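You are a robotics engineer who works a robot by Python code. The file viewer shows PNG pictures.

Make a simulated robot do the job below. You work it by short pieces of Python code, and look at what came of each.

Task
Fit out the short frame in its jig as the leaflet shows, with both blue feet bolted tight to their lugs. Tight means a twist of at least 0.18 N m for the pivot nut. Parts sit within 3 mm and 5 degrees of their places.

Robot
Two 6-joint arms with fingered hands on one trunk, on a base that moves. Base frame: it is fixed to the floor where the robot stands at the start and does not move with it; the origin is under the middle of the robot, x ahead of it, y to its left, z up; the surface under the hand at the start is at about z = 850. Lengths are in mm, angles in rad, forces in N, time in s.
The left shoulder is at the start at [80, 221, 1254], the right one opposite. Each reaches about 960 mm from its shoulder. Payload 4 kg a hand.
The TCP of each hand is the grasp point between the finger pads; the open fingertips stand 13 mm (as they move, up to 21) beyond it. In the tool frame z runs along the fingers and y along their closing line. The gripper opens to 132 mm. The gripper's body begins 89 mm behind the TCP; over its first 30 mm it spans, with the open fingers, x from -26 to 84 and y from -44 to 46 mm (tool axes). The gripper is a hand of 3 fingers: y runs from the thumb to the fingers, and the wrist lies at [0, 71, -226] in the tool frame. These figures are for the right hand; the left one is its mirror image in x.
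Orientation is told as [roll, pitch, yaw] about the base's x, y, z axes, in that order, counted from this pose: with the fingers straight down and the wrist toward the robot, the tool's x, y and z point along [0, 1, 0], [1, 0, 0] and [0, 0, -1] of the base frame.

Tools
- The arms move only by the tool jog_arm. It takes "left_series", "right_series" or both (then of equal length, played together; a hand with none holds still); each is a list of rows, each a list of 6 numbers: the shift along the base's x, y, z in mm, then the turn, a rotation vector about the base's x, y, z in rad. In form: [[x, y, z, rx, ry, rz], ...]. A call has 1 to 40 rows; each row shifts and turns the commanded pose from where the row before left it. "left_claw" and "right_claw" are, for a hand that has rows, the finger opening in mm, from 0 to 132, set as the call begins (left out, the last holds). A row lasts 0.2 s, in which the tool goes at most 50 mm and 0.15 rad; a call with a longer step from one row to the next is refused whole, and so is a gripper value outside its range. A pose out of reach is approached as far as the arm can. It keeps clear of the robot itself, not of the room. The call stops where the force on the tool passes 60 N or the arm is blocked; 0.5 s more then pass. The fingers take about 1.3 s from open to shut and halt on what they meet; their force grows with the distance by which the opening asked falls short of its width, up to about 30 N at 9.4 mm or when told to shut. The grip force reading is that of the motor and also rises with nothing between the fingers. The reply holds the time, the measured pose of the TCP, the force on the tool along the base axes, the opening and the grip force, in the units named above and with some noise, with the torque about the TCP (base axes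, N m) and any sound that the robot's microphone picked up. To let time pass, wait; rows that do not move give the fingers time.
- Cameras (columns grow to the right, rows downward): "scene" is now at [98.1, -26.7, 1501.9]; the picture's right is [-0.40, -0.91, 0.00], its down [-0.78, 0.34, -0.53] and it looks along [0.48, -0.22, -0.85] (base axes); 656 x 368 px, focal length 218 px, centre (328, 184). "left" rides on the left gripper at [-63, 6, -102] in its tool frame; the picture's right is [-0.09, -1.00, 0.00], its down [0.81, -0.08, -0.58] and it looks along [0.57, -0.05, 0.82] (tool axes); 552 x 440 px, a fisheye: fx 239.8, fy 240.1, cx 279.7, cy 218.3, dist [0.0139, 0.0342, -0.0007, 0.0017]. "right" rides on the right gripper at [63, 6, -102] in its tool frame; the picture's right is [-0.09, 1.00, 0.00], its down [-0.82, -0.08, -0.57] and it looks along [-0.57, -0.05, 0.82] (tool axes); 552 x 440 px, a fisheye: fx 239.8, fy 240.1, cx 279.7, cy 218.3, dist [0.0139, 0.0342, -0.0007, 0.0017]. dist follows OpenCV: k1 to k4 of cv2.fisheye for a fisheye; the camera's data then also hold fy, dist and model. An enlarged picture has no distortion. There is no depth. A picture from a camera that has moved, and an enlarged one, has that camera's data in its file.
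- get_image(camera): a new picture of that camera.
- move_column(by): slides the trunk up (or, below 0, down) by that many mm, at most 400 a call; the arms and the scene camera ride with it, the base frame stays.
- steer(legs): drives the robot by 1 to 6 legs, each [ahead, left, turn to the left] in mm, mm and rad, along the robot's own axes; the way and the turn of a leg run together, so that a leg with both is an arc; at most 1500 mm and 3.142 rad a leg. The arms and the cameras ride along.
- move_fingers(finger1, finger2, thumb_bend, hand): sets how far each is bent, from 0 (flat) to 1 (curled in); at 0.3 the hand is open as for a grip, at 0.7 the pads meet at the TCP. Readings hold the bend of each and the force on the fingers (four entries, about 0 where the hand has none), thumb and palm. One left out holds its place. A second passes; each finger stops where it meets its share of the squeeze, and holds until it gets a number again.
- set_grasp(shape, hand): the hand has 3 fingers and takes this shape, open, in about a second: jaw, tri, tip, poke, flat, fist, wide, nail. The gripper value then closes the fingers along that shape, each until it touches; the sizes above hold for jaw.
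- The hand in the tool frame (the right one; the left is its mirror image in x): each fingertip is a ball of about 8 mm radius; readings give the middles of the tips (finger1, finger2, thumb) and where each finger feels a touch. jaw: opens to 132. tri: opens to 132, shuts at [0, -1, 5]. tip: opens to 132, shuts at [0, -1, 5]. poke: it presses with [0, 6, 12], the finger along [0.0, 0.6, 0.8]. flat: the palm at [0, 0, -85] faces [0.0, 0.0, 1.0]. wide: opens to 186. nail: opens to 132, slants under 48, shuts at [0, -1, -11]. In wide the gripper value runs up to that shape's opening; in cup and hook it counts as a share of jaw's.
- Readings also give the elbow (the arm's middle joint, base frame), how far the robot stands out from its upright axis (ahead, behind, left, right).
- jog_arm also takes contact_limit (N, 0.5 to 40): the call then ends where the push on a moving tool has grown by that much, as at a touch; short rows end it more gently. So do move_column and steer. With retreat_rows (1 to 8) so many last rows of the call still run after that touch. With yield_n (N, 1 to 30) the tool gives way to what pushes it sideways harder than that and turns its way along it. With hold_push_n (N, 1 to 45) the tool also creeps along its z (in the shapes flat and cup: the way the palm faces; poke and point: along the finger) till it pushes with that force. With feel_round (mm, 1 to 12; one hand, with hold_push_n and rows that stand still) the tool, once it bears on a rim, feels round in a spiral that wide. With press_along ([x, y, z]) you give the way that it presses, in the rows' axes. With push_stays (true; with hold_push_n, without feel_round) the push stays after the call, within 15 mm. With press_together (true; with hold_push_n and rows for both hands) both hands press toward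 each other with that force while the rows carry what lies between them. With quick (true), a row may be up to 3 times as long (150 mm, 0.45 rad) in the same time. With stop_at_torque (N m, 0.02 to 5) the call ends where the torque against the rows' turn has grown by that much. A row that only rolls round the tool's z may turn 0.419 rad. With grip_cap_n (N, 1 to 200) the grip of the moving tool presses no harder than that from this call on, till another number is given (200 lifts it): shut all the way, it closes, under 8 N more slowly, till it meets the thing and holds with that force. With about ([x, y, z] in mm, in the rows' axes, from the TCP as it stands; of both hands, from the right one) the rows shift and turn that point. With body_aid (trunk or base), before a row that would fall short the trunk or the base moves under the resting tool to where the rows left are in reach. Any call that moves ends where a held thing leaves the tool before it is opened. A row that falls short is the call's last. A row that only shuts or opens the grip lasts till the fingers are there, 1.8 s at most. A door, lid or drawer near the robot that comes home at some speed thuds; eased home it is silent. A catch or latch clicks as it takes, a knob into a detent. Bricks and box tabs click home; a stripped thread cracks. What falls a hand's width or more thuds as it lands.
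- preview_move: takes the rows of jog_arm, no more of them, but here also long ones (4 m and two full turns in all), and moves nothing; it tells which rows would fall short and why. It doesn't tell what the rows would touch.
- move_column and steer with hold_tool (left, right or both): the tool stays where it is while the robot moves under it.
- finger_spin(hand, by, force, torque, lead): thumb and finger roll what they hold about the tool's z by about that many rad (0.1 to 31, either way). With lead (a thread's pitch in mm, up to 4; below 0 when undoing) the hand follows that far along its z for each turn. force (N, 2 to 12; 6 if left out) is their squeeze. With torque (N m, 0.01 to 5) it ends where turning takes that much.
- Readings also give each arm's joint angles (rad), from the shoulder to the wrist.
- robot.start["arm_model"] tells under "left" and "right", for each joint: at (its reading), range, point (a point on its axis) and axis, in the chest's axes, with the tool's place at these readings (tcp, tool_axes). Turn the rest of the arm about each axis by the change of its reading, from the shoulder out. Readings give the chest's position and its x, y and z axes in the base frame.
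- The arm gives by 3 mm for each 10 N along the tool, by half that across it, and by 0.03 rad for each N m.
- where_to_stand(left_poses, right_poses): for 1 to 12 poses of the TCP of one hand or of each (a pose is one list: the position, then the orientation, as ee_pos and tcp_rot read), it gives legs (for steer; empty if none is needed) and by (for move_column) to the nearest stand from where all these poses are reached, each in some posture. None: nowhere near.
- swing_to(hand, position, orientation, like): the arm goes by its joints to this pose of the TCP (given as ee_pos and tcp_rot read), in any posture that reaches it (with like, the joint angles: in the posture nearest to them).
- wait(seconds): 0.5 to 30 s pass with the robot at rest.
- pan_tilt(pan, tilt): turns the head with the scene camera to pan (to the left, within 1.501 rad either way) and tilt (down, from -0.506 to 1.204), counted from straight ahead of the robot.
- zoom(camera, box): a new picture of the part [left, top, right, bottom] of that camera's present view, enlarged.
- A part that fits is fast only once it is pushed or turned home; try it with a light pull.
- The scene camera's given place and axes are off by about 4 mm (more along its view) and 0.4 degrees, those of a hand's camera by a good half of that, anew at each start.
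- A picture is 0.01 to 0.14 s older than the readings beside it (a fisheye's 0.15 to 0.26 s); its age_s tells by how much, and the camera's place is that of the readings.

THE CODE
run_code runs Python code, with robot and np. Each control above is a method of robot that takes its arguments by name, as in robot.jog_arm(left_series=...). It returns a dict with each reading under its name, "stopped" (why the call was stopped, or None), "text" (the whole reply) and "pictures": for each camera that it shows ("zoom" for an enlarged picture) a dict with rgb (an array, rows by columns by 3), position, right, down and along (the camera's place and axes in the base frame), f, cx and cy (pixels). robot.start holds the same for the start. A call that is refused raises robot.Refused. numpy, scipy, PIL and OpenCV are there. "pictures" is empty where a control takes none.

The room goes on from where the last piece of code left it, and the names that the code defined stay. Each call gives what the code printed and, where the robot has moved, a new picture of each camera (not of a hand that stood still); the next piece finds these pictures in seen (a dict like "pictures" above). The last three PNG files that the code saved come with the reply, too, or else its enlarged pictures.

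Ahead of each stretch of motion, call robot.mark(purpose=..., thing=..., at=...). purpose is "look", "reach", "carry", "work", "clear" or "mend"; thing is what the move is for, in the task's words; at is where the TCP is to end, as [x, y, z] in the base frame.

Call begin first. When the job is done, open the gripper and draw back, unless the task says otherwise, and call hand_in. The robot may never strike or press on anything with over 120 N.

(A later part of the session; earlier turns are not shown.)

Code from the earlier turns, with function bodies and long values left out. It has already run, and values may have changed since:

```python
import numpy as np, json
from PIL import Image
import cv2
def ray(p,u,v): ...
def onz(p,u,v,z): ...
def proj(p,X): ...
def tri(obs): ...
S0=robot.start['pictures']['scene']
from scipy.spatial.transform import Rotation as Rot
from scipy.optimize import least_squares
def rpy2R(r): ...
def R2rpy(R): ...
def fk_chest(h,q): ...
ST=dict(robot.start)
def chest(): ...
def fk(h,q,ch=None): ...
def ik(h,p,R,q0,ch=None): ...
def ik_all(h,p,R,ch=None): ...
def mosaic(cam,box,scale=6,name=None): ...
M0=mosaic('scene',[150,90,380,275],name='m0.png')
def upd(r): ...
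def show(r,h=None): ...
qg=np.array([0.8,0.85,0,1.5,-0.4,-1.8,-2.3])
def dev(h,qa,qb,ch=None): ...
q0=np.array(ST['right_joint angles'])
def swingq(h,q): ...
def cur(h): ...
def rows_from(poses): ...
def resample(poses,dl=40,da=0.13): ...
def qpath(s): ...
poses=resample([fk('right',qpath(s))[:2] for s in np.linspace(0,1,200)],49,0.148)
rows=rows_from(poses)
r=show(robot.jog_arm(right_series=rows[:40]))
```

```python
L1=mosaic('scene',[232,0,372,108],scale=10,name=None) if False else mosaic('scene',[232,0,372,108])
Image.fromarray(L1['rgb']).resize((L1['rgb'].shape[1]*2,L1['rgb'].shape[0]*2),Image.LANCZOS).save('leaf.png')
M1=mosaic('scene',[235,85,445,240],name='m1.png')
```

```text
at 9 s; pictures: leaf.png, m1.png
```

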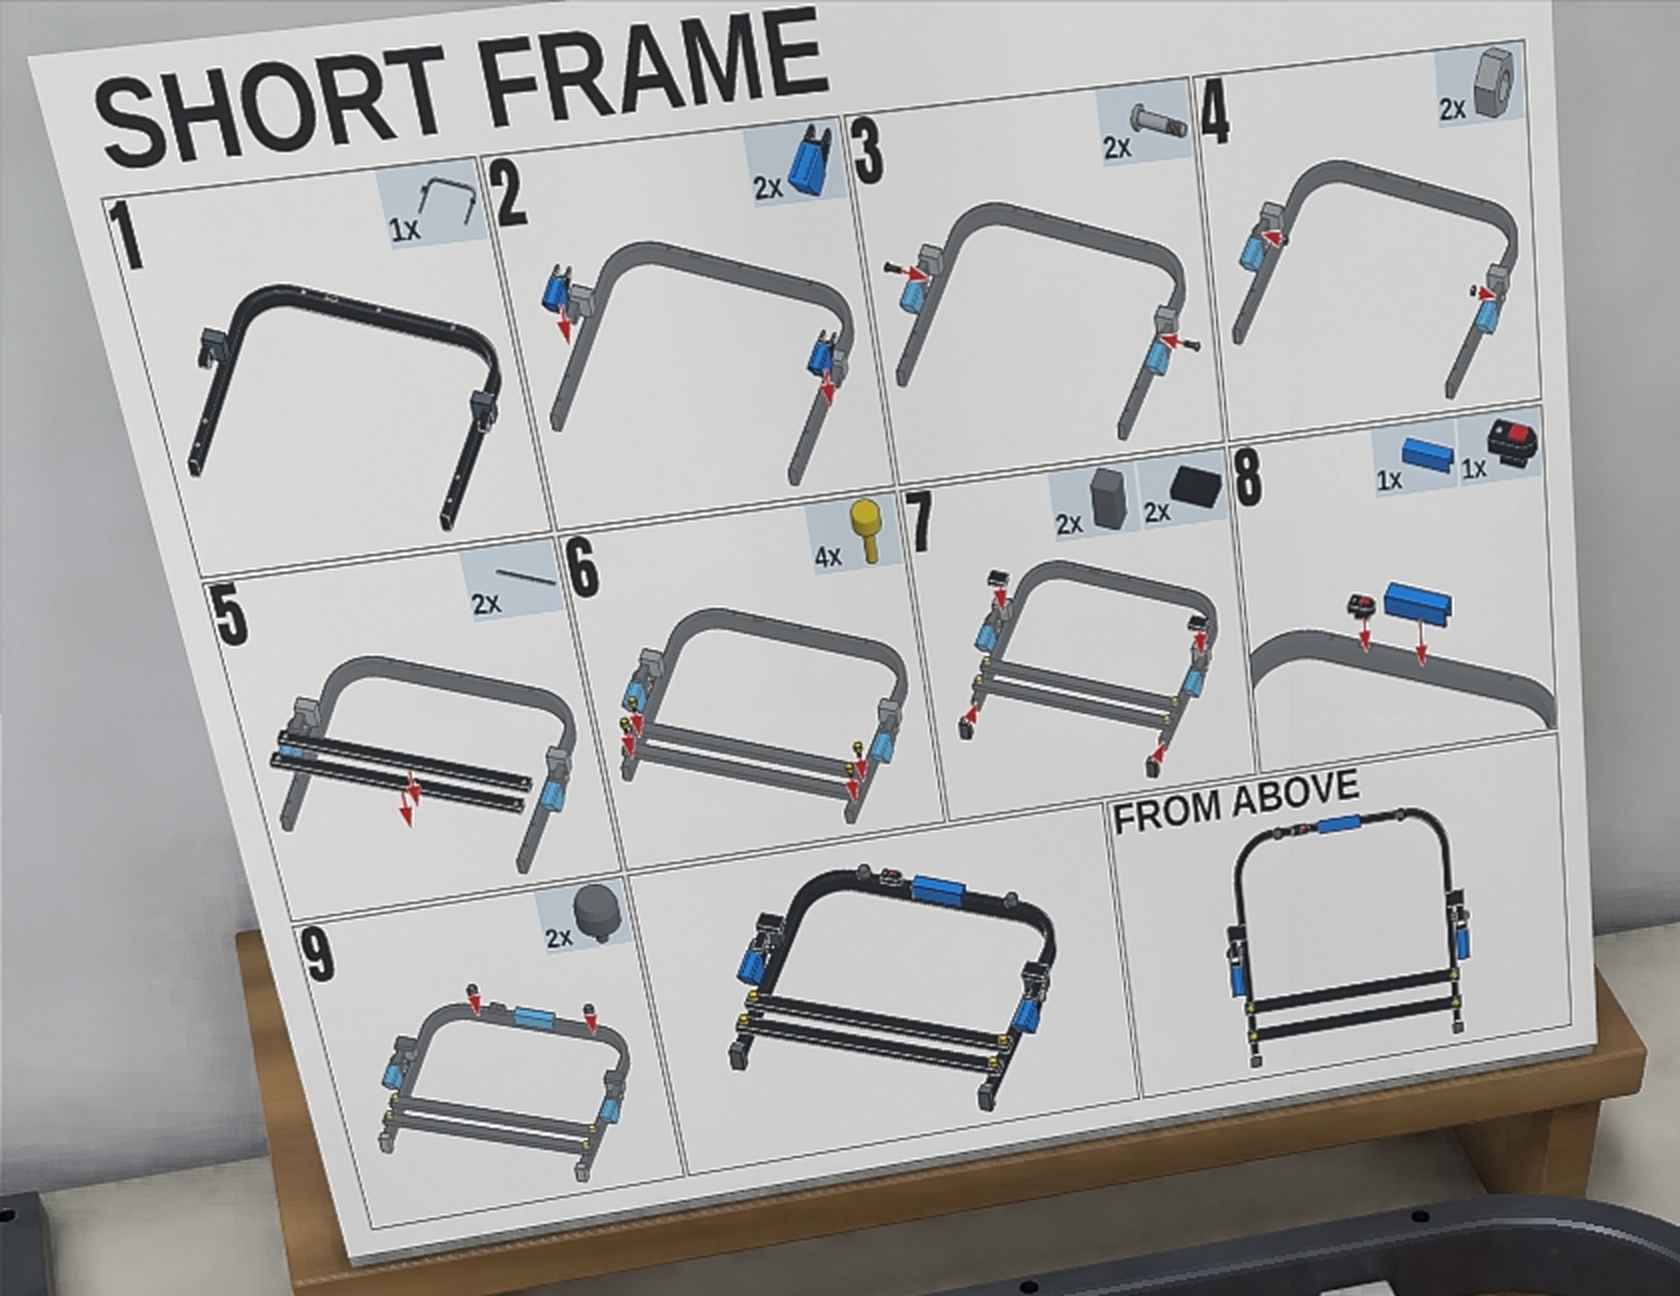

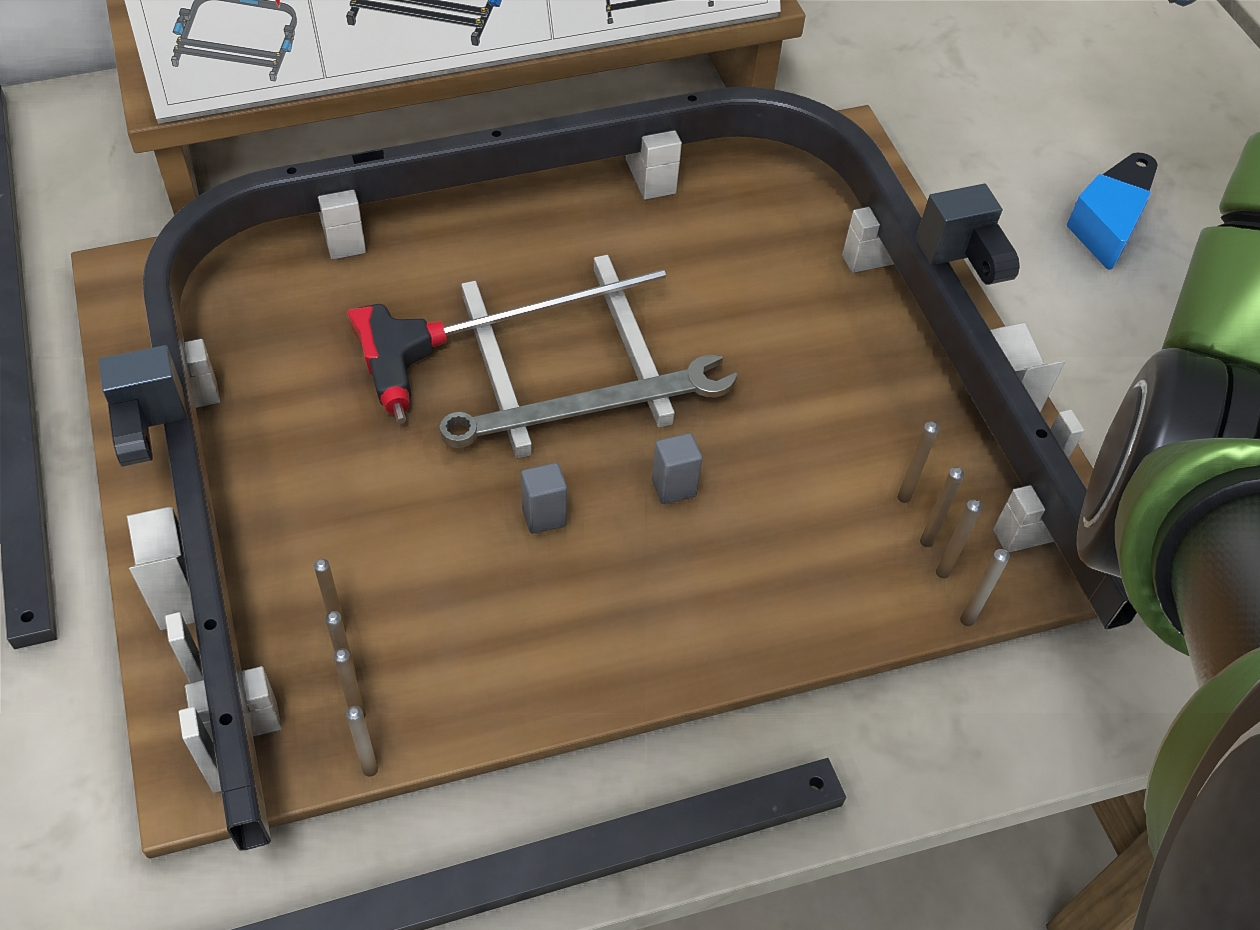

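```python
# average several shots to cut the grain
acc=[mosaic('scene',[232,0,372,108])['rgb'].astype(float) for _ in range(4)]
LA=np.mean(acc,0).astype(np.uint8)
src=np.float32([[103,199],[1524,40],[1571,1024],[372,1229]])/2
Wd,Hd=2800,2100
Hm=cv2.getPerspectiveTransform(src,np.float32([[0,0],[Wd,0],[Wd,Hd],[0,Hd]]))
LR=cv2.warpPerspective(LA,Hm,(Wd,Hd),flags=cv2.INTER_LANCZOS4)
Image.fromarray(LR[0:700,700:2800]).save('a.png')
Image.fromarray(LR[700:1400,700:2800]).save('b.png')
Image.fromarray(LR[1400:2100,700:2800]).save('c.png')
```

```text
at 9 s; pictures: none, as the robot has not moved
```

View /workdir/runs/start0/a.png

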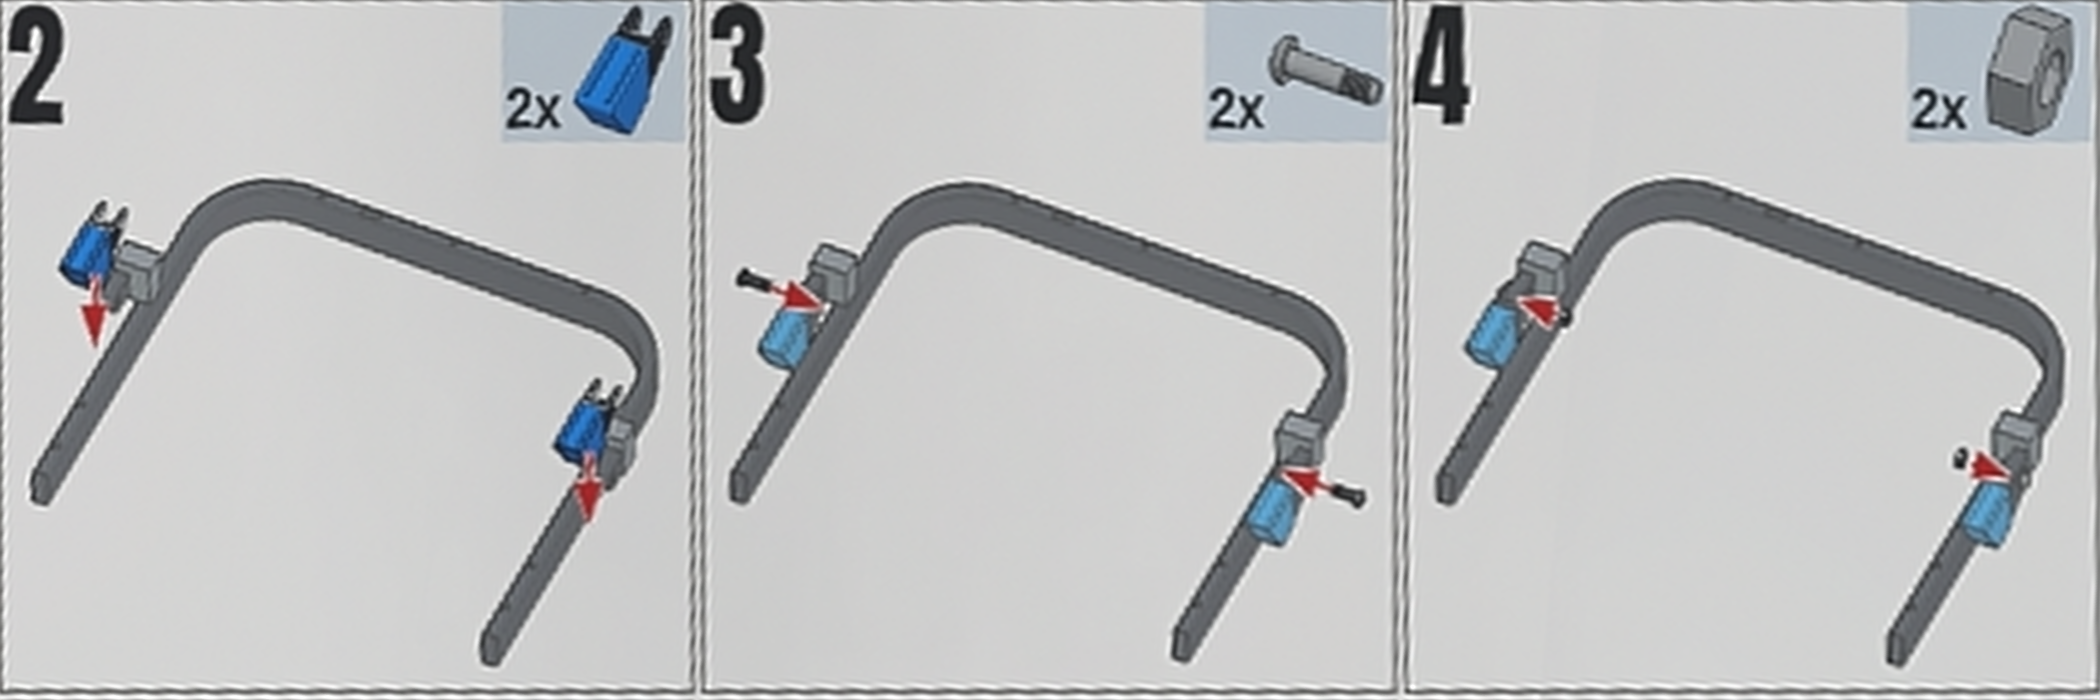

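View /workdir/runs/start0/b.png

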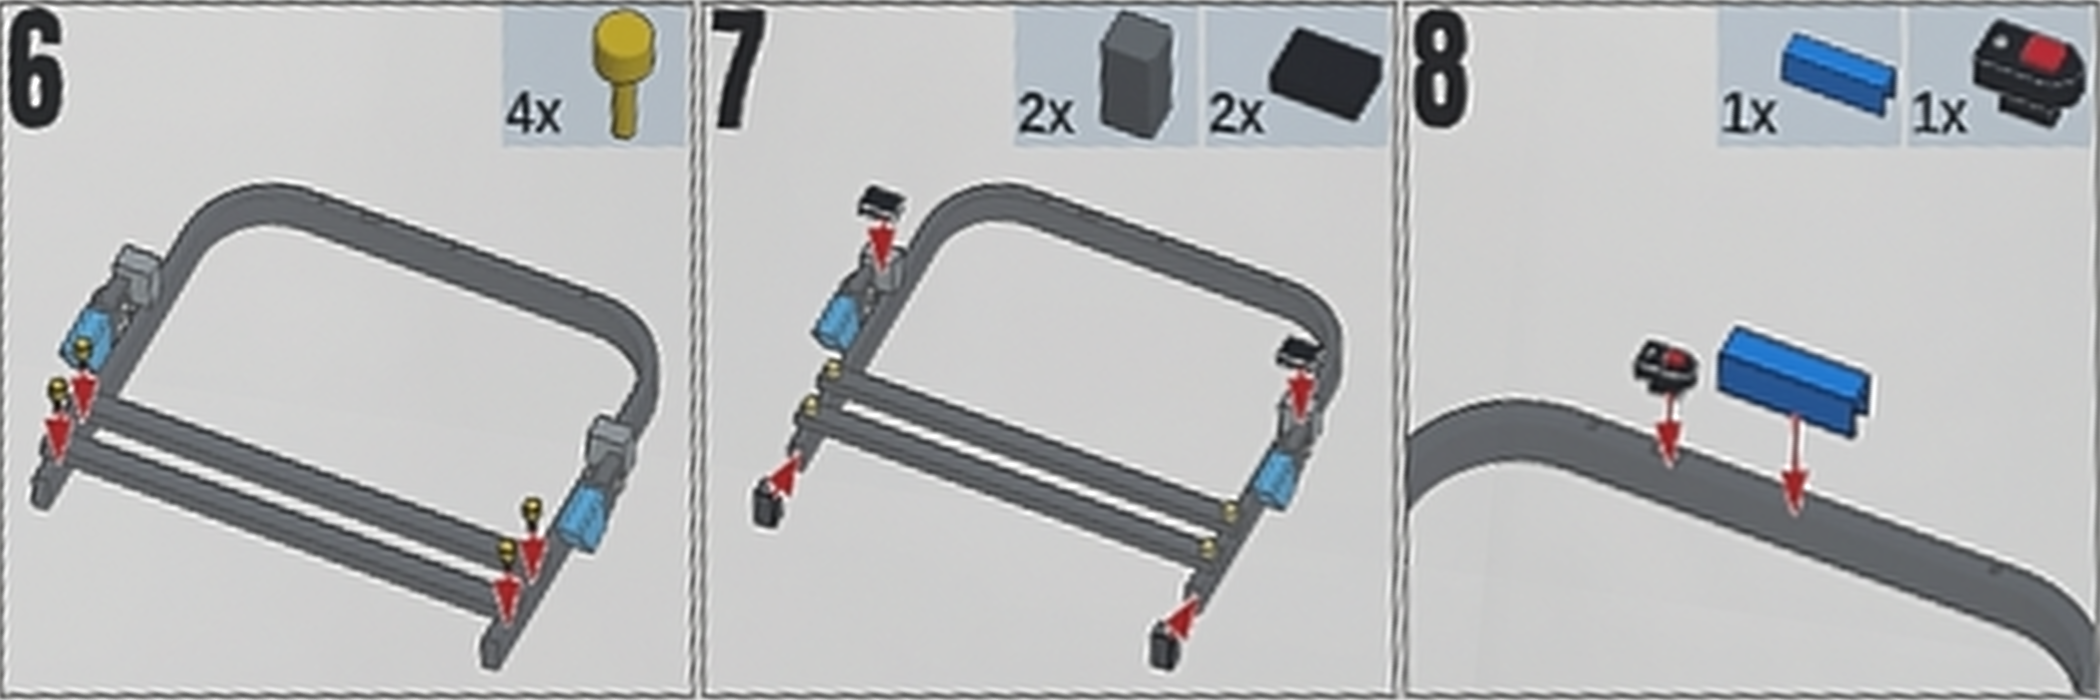

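View /workdir/runs/start0/c.png

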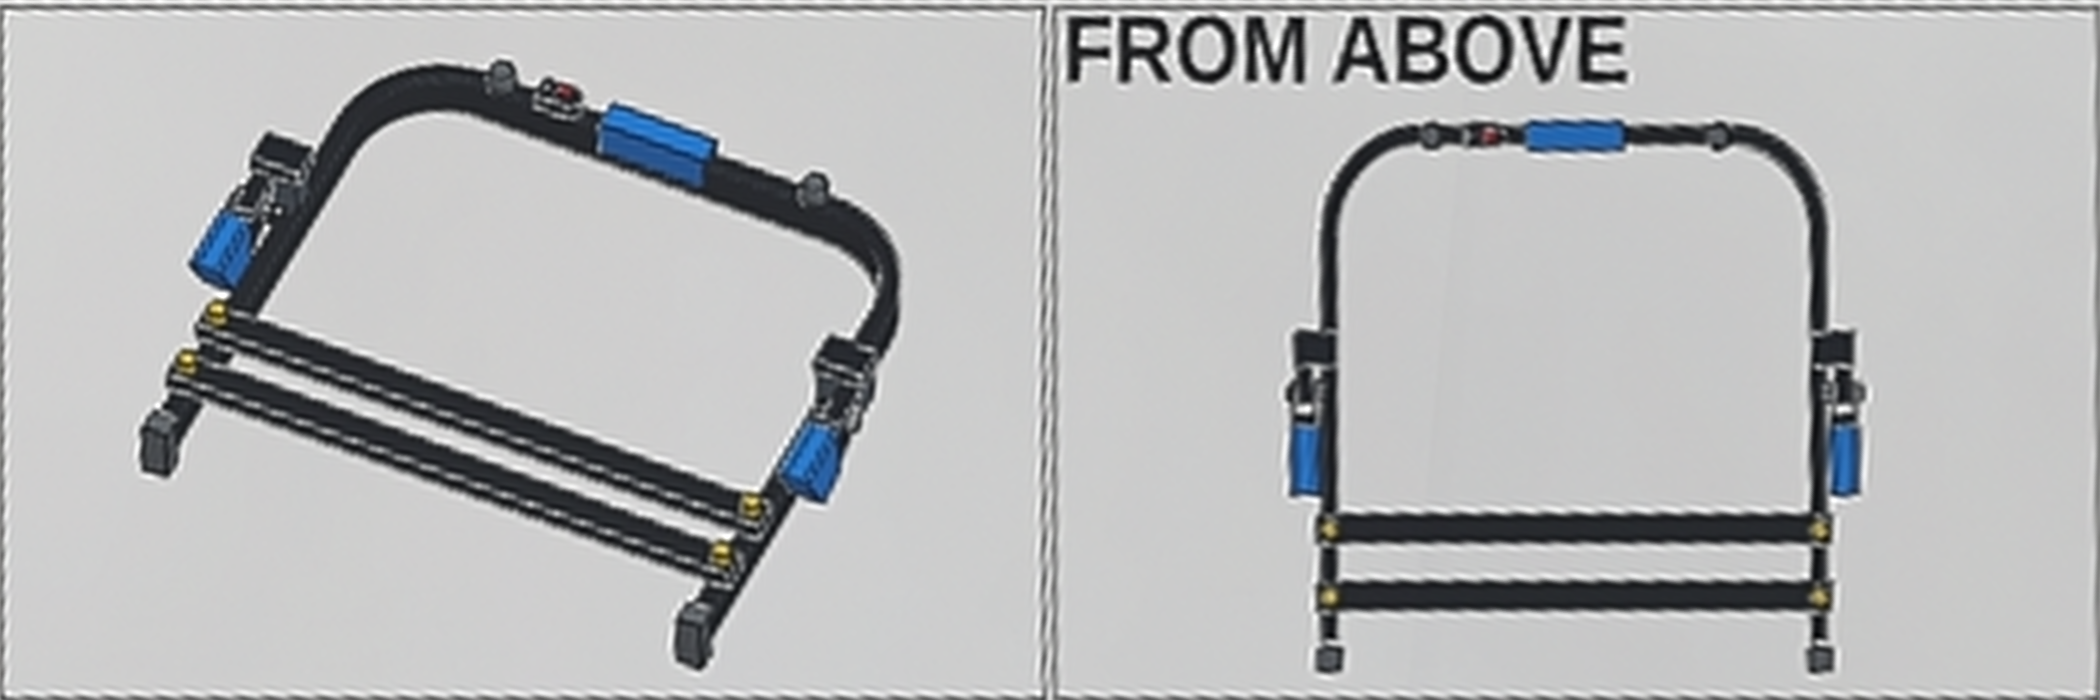

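```python
def zoomat(cam,X,half,name=None,n=1):
    """zoom round a 3D point; half = half box size in px of the plain picture"""
    base=robot.get_image(camera=cam)['pictures'][cam]
    u,v=proj(base,X)
    H_,W_=base['rgb'].shape[:2]
    box=[max(0,u-half),max(0,v-half),min(W_,u+half),min(H_,v+half)]
    zs=[robot.zoom(camera=cam,box=[float(b) for b in box])['pictures']['zoom'] for _ in range(n)]
    z=dict(zs[-1]); z['rgb']=np.mean([a['rgb'].astype(float) for a in zs],0).astype(np.uint8)
    if name: Image.fromarray(z['rgb']).save(name)
    return z
def crop(p,box,s=2):
    l,t,r_,b=[int(x) for x in box]
    q=dict(p); q['rgb']=cv2.resize(p['rgb'][t:b,l:r_],None,fx=s,fy=s,interpolation=cv2.INTER_CUBIC)
    q['f']=p['f']*s; q['cx']=(p['cx']-l+0.5)*s-0.5; q['cy']=(p['cy']-t+0.5)*s-0.5
    return q
def gam(a,g=0.6): return (255*(a/255.)**g).astype(np.uint8)
def side(imgs,name):
    H_=max(i.shape[0] for i in imgs)
    Image.fromarray(np.hstack([np.pad(i,((0,H_-i.shape[0]),(0,4),(0,0))) for i in imgs])).save(name)
RF1=zoomat('right',[608,-690,860],55,n=3)
print({k:v for k,v in RF1.items() if k!='rgb'})
a=crop(M0,[240,270,400,450],3)
side([RF1['rgb'],gam(a['rgb'])],'d.png')
side([gam(crop(M1,[80,320,260,680],2)['rgb']),gam(crop(M1,[880,160,1120,500],2)['rgb']),cv2.resize(LR[0:150,1190:1400],None,fx=2,fy=2,interpolation=cv2.INTER_CUBIC)],'e.png')
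```

```text
{'position': array([ 478.1, -693.8, 1106.8]), 'right': array([0.26, 0.96, 0.08]), 'down': array([ 0.41, -0.18,  0.89]), 'along': array([ 0.87, -0.2 , -0.44]), 'f': 739.5, 'cx': 199.4, 'cy': 885.6, 'age_s': 0.232}
at 9 s; pictures: d.png, e.png
```

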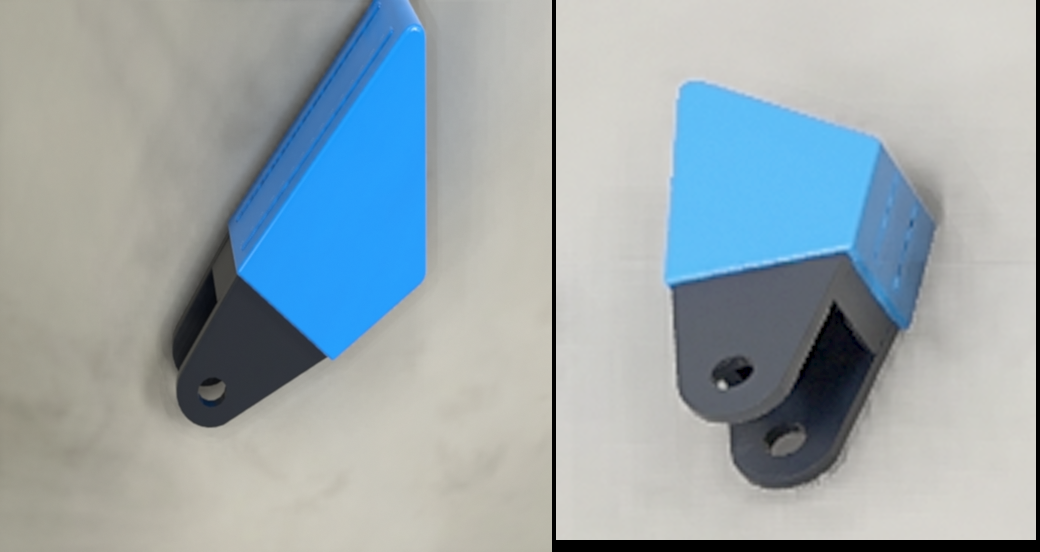

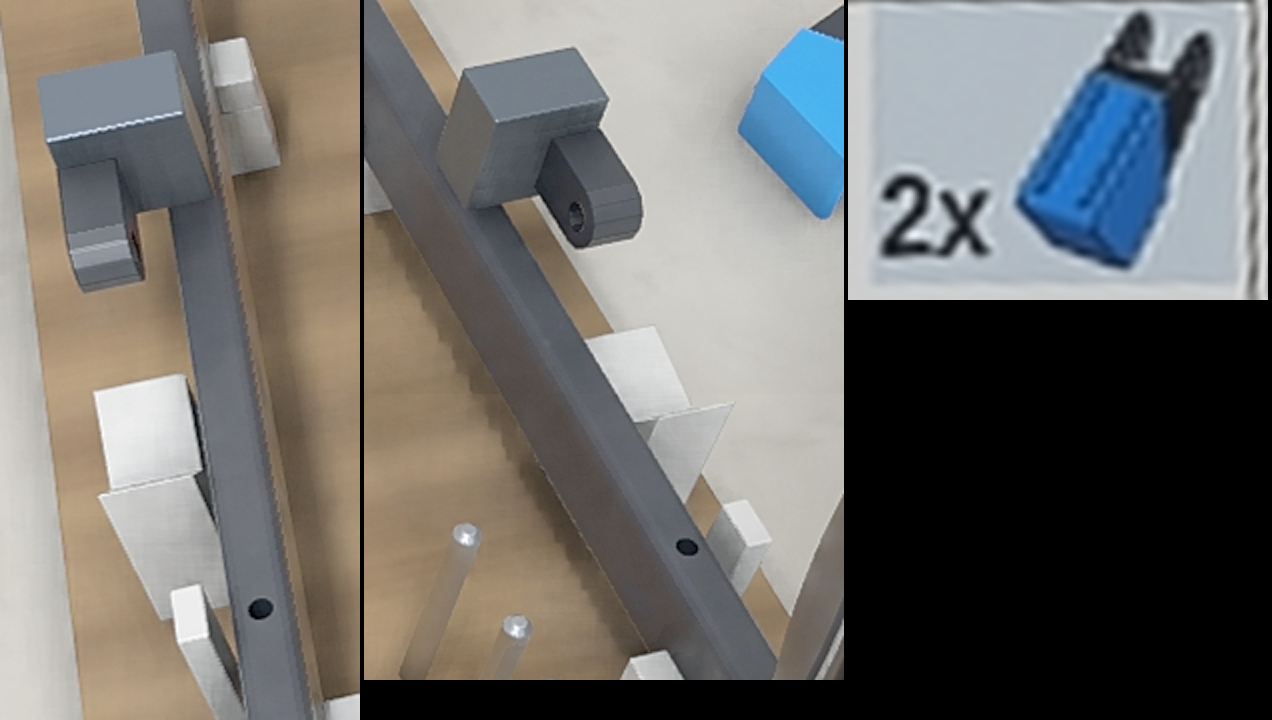

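```python
# right foot, scene + right camera
for n,a,b in [('hole',(1140,160),(211,389)),('toe',(1110,268),(420,24)),('heel',(1068,219),(427,280)),('shortTop',(1104,175),(334,360)),('longTop',(1150,192),(238,275))]:
    print(n,tri([(M1,*a),(RF1,*b)]))
for z in (850,862):
    P=[onz(M1,u,v,z) for u,v in[(143,851),(72,254),(868,106)]]
    print(np.array(P),np.degrees(np.arctan2(*(P[1]-P[0])[[1,0]])),np.degrees(np.arctan2(*(P[2]-P[1])[[1,0]])))
for z in (900,910,920):
    print(z,np.array([onz(M1,u,v,z) for u,v in[(225,719),(210,624),(291,171),(496,133),(692,98),(1041,434)]]).round(1).tolist())
for z in(200,250,300): print(onz(S0,325,283,z),onz(S0,272,325,z))
r=robot.zoom(camera='scene',box=[180,200,460,368])
```

```text
hole (array([ 612.09, -707.31,  881.67]), [3.6, 3.6])
toe (array([ 555.35, -644.69,  860.28]), [2.5, 2.5])
heel (array([ 604.64, -643.67,  864.56]), [3.02, 3.02])
shortTop (array([ 610.48, -672.37,  884.51]), [0.9, 0.9])
longTop (array([ 584.58, -693.78,  881.86]), [1.71, 1.71])
[[ 413.05   68.82  850.  ]
 [ 865.44    3.94  850.  ]
 [ 777.87 -590.36  850.  ]] -8.161724322167267 -98.38284155441649
[[ 407.25   67.02  862.  ]
 [ 851.32    3.34  862.  ]
 [ 765.35 -580.02  862.  ]] -8.161724322167267 -98.38284155441649
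900 [[441.7, 5.1, 900.0], [499.7, -3.4, 900.0], [825.5, -152.6, 900.0], [805.3, -295.2, 900.0], [783.9, -437.2, 900.0], [428.4, -486.2, 900.0]]
910 [[435.9, 4.6, 910.0], [493.0, -3.9, 910.0], [813.4, -150.6, 910.0], [793.6, -290.7, 910.0], [772.5, -430.4, 910.0], [422.9, -478.6, 910.0]]
920 [[430.2, 4.0, 920.0], [486.4, -4.3, 920.0], [801.3, -148.5, 920.0], [781.8, -286.3, 920.0], [761.1, -423.6, 920.0], [417.4, -471.0, 920.0]]
[262.51 -84.56 200.  ] [192.57 235.51 200.  ]
[256.2  -82.33 250.  ] [188.94 225.44 250.  ]
[249.88 -80.11 300.  ] [185.31 215.37 300.  ]
at 9 s; pictures: 060_zoom.png
```

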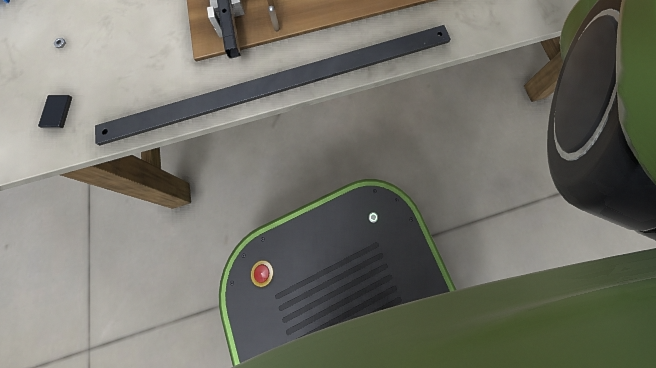

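```python
Z=r['pictures']['zoom']
print('legs',onz(Z,187,205,0),onz(Z,190,185,0),onz(Z,528,98,0), 'edge',onz(Z,200,125,850),onz(Z,500,45,850))
RC0=robot.start['pictures']['right']
print('column',onz(RC0,207,35,250),onz(RC0,207,72,250),'basefront',onz(RC0,273,45,250),onz(RC0,230,95,250))
TH=np.radians(-8.2)
XJ=np.array([np.cos(TH),np.sin(TH),0]);YJ=np.array([-np.sin(TH),np.cos(TH),0]);ZJ=np.array([0,0,1.])
def stand(x,y,th,z): return (np.array([x,y,z]),Rot.from_euler('z',th).as_matrix())
def Ryz(y,z):
    z=np.array(z,float);z/=np.linalg.norm(z);y=np.array(y,float);y-=z*(y@z);y/=np.linalg.norm(y)
    return np.array([np.cross(y,z),y,z]).T
def sols(h,p,R,ch=None,neg=True):
    return [(q.round(2).tolist(),fk(h,q,ch)[2][3].round().tolist()) for q in ik_all(h,p,R,ch) if (q[5]<0 or not neg)]
for x,dz in((120,150),(120,200),(60,150)):
    ch=stand(x,-177-x*0.144,TH,1254+dz); print('stand',x,dz)
    print(' pickL',sols('left',[780,185,866],rpy2R([0,0,1.45]),ch))
    print(' placeL',sols('left',[620,10,935],Ryz(ZJ,-YJ),ch))
    print(' nutL by right',sols('right',[645,-15,935],Ryz(ZJ,YJ),ch))
    print(' boltR',sols('right',[565,-545,935],Ryz(ZJ,YJ),ch))
    print(' nutR by left',sols('left',[570,-500,935],Ryz(ZJ,-YJ),ch))
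    print(' pickR',sols('right',[590,-680,866],rpy2R([0,0,-2.35]),ch))
```

```text
legs [406.15 322.64   0.  ] [453.59 302.14   0.  ] [ 269.12 -736.93    0.  ] edge [318.93  84.73 850.  ] [ 253.42 -344.51  850.  ]
column [-46.61  51.42 250.  ] [ -74.38 -120.78  250.  ] basefront [242.2  -41.84 250.  ] [  17.25 -249.35  250.  ]
stand 120 150
 pickL [([0.55, 0.7, 0.0, 0.83, 0.62, -1.87, 1.12], [476.0, 120.0, 1144.0])]
 placeL []
 nutL by right [([-0.54, 0.29, 0.0, 1.24, 0.81, -1.14, -1.23], [299.0, -369.0, 1057.0])]
 boltR [([0.61, 0.35, 0.0, 1.16, 0.75, -1.98, -2.04], [285.0, -537.0, 1065.0])]
 nutR by left [([-0.51, 0.26, 0.0, 1.29, 0.81, -1.17, -1.24], [332.0, -68.0, 1052.0])]
 pickR [([0.54, 0.28, 0.0, 1.5, 0.7, -1.68, 1.78], [275.0, -514.0, 1055.0])]
stand 120 200
 pickL [([0.55, 0.78, 0.0, 0.54, 0.59, -1.69, 1.0], [494.0, 128.0, 1215.0])]
 placeL [([0.62, 0.31, 0.0, 1.06, 0.71, -1.89, -2.15], [361.0, 82.0, 1109.0])]
 nutL by right [([-0.54, 0.33, 0.0, 1.03, 0.88, -1.03, -1.38], [311.0, -364.0, 1112.0])]
 boltR [([0.61, 0.4, 0.0, 0.93, 0.71, -1.85, -2.16], [296.0, -548.0, 1123.0])]
 nutR by left [([-0.51, 0.29, 0.0, 1.09, 0.87, -1.06, -1.38], [342.0, -76.0, 1107.0])]
 pickR [([0.54, 0.28, 0.0, 1.36, 0.69, -1.57, 1.69], [274.0, -513.0, 1104.0])]
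stand 60 150
 pickL []
 placeL [([0.56, 0.44, 0.0, 1.02, 0.76, -1.91, -2.04], [345.0, 99.0, 1082.0])]
 nutL by right [([-0.48, 0.47, 0.0, 0.97, 0.86, -1.12, -1.35], [297.0, -349.0, 1088.0])]
 boltR [([0.55, 0.53, 0.0, 0.86, 0.75, -1.86, -2.07], [277.0, -558.0, 1101.0])]
 nutR by left [([-0.46, 0.43, 0.0, 1.03, 0.85, -1.15, -1.35], [325.0, -87.0, 1080.0])]
 pickR [([0.48, 0.44, 0.0, 1.27, 0.69, -1.58, 1.78], [261.0, -529.0, 1081.0])]
at 9 s; pictures: none, as the robot has not moved
```

```python
def drive_to(x,y,th,**kw):
    x0,y0,t0=ST['robot x, y, heading']; d=th-t0
    v=Rot.from_euler('z',-t0-d/2).as_matrix()@np.array([x-x0,y-y0,0])
    if abs(d)>1e-3: v=v*(d/2)/np.sin(d/2)
    r=robot.steer(legs=[[round(float(v[0]),1),round(float(v[1]),1),round(float(d),4)]],**kw); show(r); print(r['robot x, y, heading'],r['chest position']); return r
robot.mark(purpose='reach',thing='stand in front of the jig, for the blue feet',at=[720,400,1054])
r=show(robot.move_column(by=190))
r=drive_to(120,-194,TH)
r=robot.pan_tilt(pan=0.0,tilt=1.009); upd(r)
```

```text
t=12.2 stop=None
 left pos [531.4, 685.7, 1052.3] rot [0.373, -0.338, -0.066] F [-1.0, -0.6, -0.5] T [0.01, 0.0, -0.01] w 132.0 gf 0.1 q [0.72, 0.65, 0.0, 1.35, -0.53, -2.01, -0.82]
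 right pos [579.4, -717.3, 1236.5] rot [-0.505, -0.031, 1.387] F [-1.0, 0.4, 1.1] T [0.03, -0.01, 0.01] w 132.0 gf 0.1 q [0.8, 0.84, 0.0, 1.51, -0.3, -1.59, -2.12]
t=14.8 stop=None
 left pos [740.9, 403.4, 1054.2] rot [0.374, -0.342, -0.21] F [0.7, 0.2, -0.3] T [-0.03, -0.04, -0.02] w 132.0 gf 0.1 q [0.72, 0.65, 0.0, 1.36, -0.53, -2.01, -0.82]
 right pos [587.5, -990.5, 1238.0] rot [-0.505, -0.03, 1.242] F [-1.0, 1.1, -0.1] T [-0.03, 0.02, -0.01] w 132.0 gf 0.0 q [0.8, 0.85, 0.0, 1.51, -0.3, -1.59, -2.12]
[113.6, -200.0, -0.145] [120.3, -198.4, 1444.5]
at 16 s; pictures: scene, right, left
```

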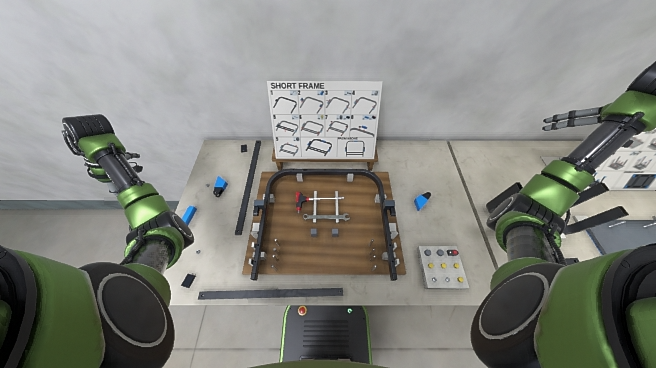

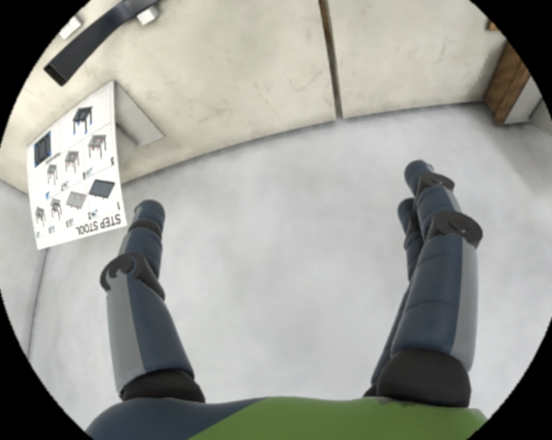

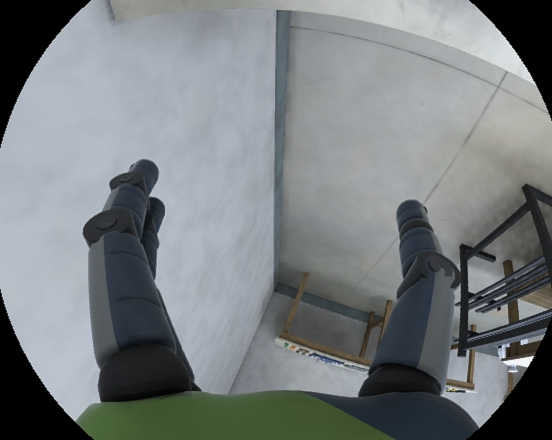

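```python
M2=mosaic('scene',[172,135,476,305])
print({k:v for k,v in M2.items() if k!='rgb'})
Image.fromarray(gam(M2['rgb'],0.8)).save('m2.png')
```

```text
{'position': array([ 220.6, -214.2, 1691.5]), 'right': array([-0.14, -0.99, -0.  ]), 'down': array([-0.84,  0.12, -0.53]), 'along': array([ 0.52, -0.08, -0.85]), 'f': 1307.4, 'cx': 936, 'cy': 294}
at 16 s; pictures: m2.png
```

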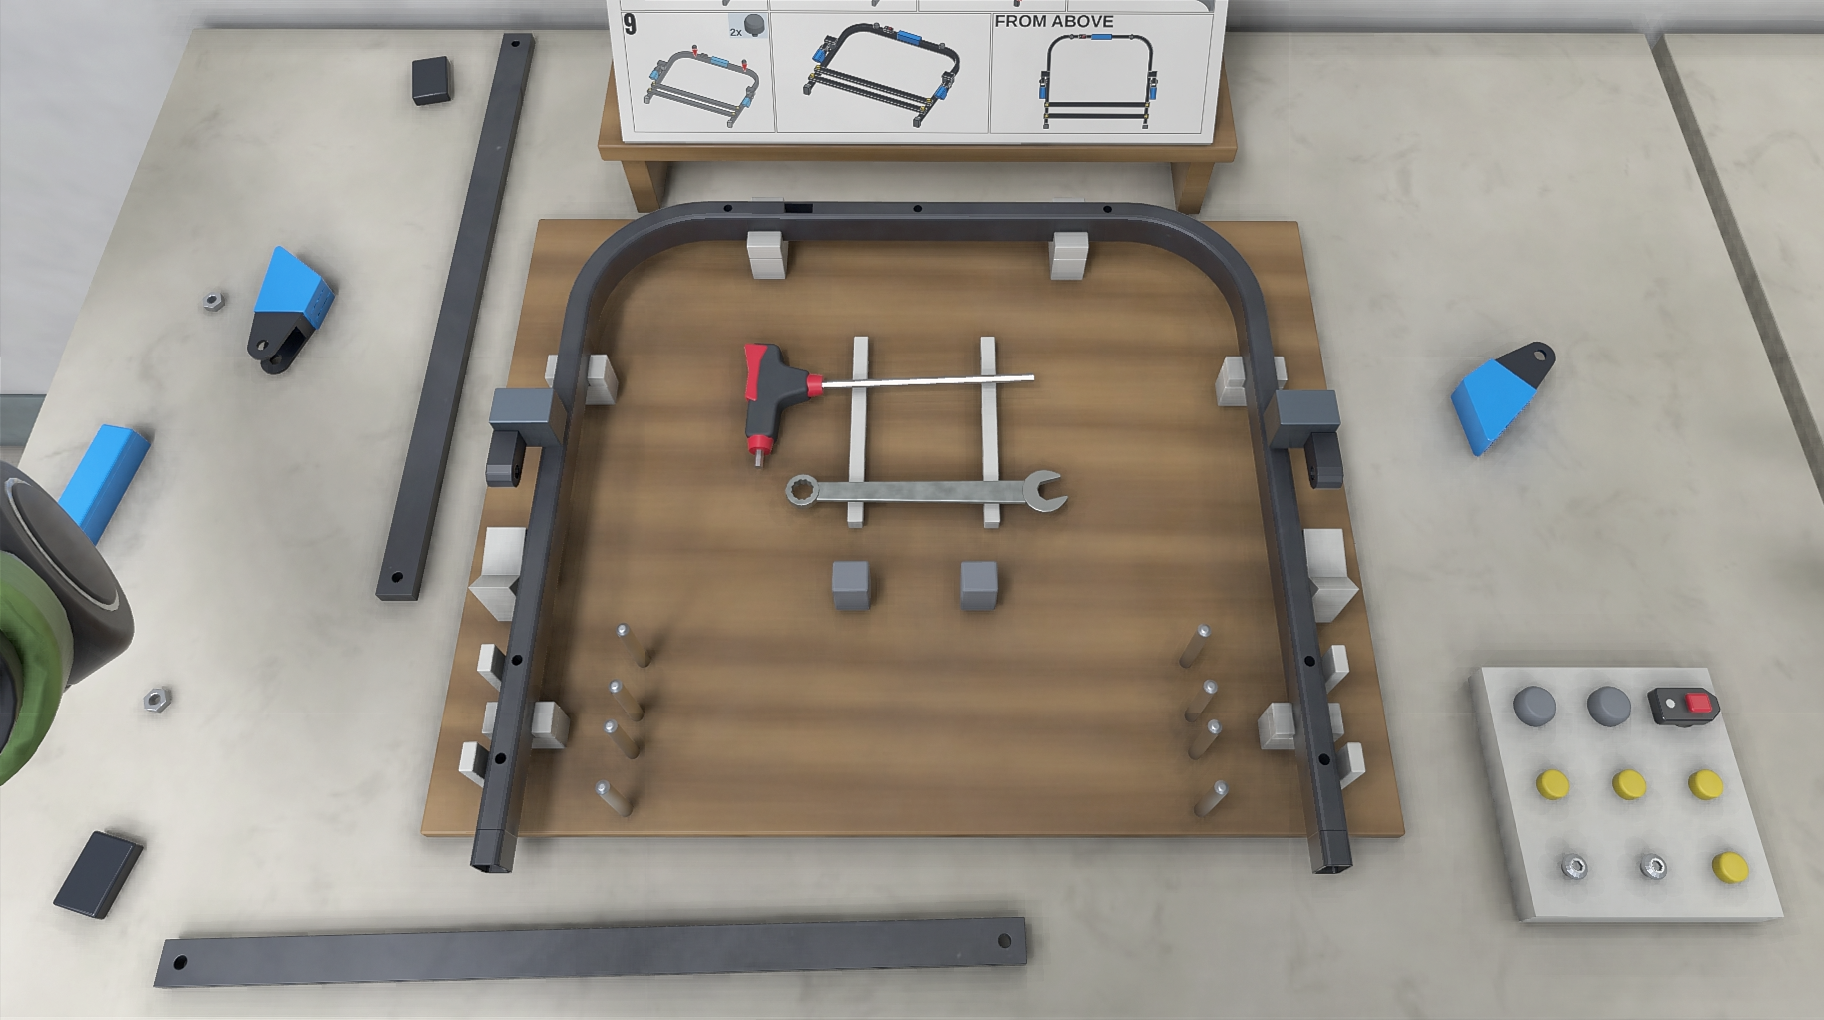

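```python
CP={'hLn':(M1,(225,719),(500,758)),'hLf':(M1,(210,624),(517,660)),'tL':(M1,(291,171),(728,208)),'tC':(M1,(496,133),(918,208)),'tR':(M1,(692,98),(1108,209)),'hRf':(M1,(1041,434),(1309,661)),
'bNL':(M1,(143,851),(422,831)),'bFL':(M1,(72,254),(539,220)),'bFR':(M1,(868,106),(1297,222)),
'LB1':(M1,(100,358),(495,389)),'LB2':(M1,(167,347),(554,389)),'LB3':(M1,(172,376),(550,421)),'LB4':(M1,(104,390),(490,421)),
'RB1':(M1,(931,194),(1276,390)),'RB2':(M1,(985,184),(1334,390)),'RB3':(M1,(1002,208),(1339,423)),'RB4':(M1,(947,220),(1280,422)),
'gL1':(M1,(322,566),(623,629)),'gL2':(M1,(334,617),(615,686)),'gL3':(M1,(342,655),(610,725)),'gL4':(M1,(355,712),(602,787)),
'gR1':(M1,(931,427),(1204,630)),'gR2':(M1,(956,473),(1211,686)),'gR3':(M1,(973,505),(1215,725)),'gR4':(M1,(1001,555),(1222,787)),
'b2R':(M1,(816,783),(1004,940)),'b2L':(M0,(410,1020),(180,962)),'b1n':(M0,(539,586),(397,577)),'b1f':(M0,(496,67),(515,44)),
'nut1':(M0,(219,375),(212,300)),'nut2':(M0,(286,775),(156,699)),'fLh':(M0,(298,394),(261,345)),'fLh2':(M0,(317,416),(276,362)),'fRh':(M1,(1140,160),(1540,355)),
'cL1':(M1,(128,515),(487,528)),'cL2':(M1,(173,507),(526,528)),'cL3':(M1,(131,568),(470,588)),'cL4':(M1,(177,560),(509,588)),'cR2':(M1,(1025,324),(1343,530)),'cR3':(M1,(1064,362),(1358,589)),
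'ring':(M1,(458,428),(802,490)),'keytip':(M1,(665,273),(1033,377)),'tabFL':(M0,(102,124),(194,30))}
def adj(p,x):
    B=np.array([p['right'],p['down'],p['along']]).T
    B2=B@Rot.from_rotvec(x[3:6]).as_matrix(); q=dict(p)
    q['position']=np.array(p['position'])+B@x[:3]; q['right'],q['down'],q['along']=B2.T
    return q
def res(x,out=False):
    r=[];P={}
    m2=adj(adj(M2,x[:6]),x[6:12]); mm={id(M0):adj(adj(M0,x[:6]),x[12:18]),id(M1):adj(M1,x[:6])}
    for n,(m,a,b) in CP.items():
        X,_=tri([(mm[id(m)],*a),(m2,*b)]);P[n]=X
        r+=list(proj(mm[id(m)],X)-a)+list(proj(m2,X)-b)
    zs=np.array([P[k][2] for k in('hLn','hLf','tL','tC','tR','hRf')]); r+=list((zs-zs.mean())/1.0)
    zs=np.array([P[k][2] for k in P if k[0]=='g']); r+=list((zs-zs.mean())/2)
    zs=np.array([P[k][2] for k in P if k[:2] in('LB','RB')]); r+=list((zs-zs.mean())/2)
    zs=np.array([P[k][2] for k in ('b2R','b2L','b1n','b1f')]); r+=list((zs-zs.mean())/1)
    r+=list(x[:3]/3)+list(x[3:6]/0.005)+list(x[6:9]/1.5)+list(x[9:12]/0.002)+list(x[12:15]/1.5)+list(x[15:18]/0.002)
    return (P,m2,mm) if out else np.array(r)
s=least_squares(res,np.zeros(18),x_scale=np.tile([1,1,1,.002,.002,.002],3),loss='soft_l1')
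print(s.x[:3],s.x[3:6]*1000,s.x[6:9],s.x[9:12]*1000,np.sqrt(np.mean(s.fun**2)))
P3,M2c,mm=res(s.x,True); M0c,M1c=mm[id(M0)],mm[id(M1)]; SCAL=s.x[:6].copy()
d=P3['tL']-P3['tR']+P3['hLf']-P3['hRf']; TH=np.arctan2(-d[0],d[1]); print(np.degrees(TH))
XJ=np.array([np.cos(TH),np.sin(TH),0]);YJ=np.array([-np.sin(TH),np.cos(TH),0])
OJ=(P3['hLf']+P3['hRf'])/2; OJ[2]=0; RJ=np.array([XJ,YJ,ZJ]).T
def toJ(X): return RJ.T@(np.array(X,float)-OJ)
def frJ(*x): return OJ+RJ@np.array(x[0] if len(x)==1 else x,float)
print(OJ)
for n,X in P3.items(): print(n,toJ(X).round(1),end='; ')
side([gam(crop(M2,[450,370,600,700],3)['rgb']),gam(crop(M2,[1240,370,1390,700],3)['rgb']),crop(M2,[1500,670,1770,910],3)['rgb']],'e.png')
```

```text
[ 0.37 -0.32  0.2 ] [-4.81  4.26 -0.67] [-0.3  -0.26  0.32] [ 1.45 -0.19  0.29] 0.367986733204105
-8.366366948709105
[ 440.9  -235.82    0.  ]
hLn [-55.2 231.5 930.3]; hLf [ -0.3 231.2 930.8]; tL [323.9 136.  929.7]; tC [323.8   0.2 930.6]; tR [ 323.4 -135.4  930.6]; hRf [   0.3 -231.2  929.8]; bNL [-82.9 291.  865.1]; bFL [355.2 290.9 869. ]; bFR [ 356.1 -290.1  868.3]; LB1 [157.4 261.1 968.7]; LB2 [159.7 225.9 964.7]; LB3 [137.7 225.4 964.7]; LB4 [137.  261.6 965.5]; RB1 [ 158.4 -225.1  967.8]; RB2 [ 160.  -261.9  965.4]; RB3 [ 135.7 -260.3  968.3]; RB4 [ 136.1 -224.8  967.6]; gL1 [ 16.8 170.6 934.6]; gL2 [-17.3 170.1 938.3]; gL3 [-38.7 170.4 936.5]; gL4 [-72.4 170.1 938.3]; gR1 [  16.5 -170.2  936.4]; gR2 [ -15.6 -171.   935.1]; gR3 [ -37.4 -170.9  934.8]; gR4 [ -71.  -170.9  935.4]; b2R [-141.1  -52.1  869.8]; b2L [-152.7  410.4  869.6]; b1n [ 71.4 337.8 869.5]; b1f [534.2 339.9 870.2]; nut1 [286.2 523.5 863. ]; nut2 [ -5.4 474.  862.1]; fLh [235.9 464.3 884.7]; fLh2 [232.7 461.4 866. ]; fRh [ 229.4 -437.6  888.1]; cL1 [ 83.4 265.4 924.9]; cL2 [ 84.4 242.  922.3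]; cL3 [ 41.7 265.4 934.4]; cL4 [ 42.5 242.7 931.8]; cR2 [  85.6 -267.3  919.9]; cR3 [  42.8 -266.1  932.8]; ring [126.   75.7 885.7]; keytip [204.9 -79.9 897.5]; tabFL [558.5 620.4 859.7];
at 16 s; pictures: e.png
```

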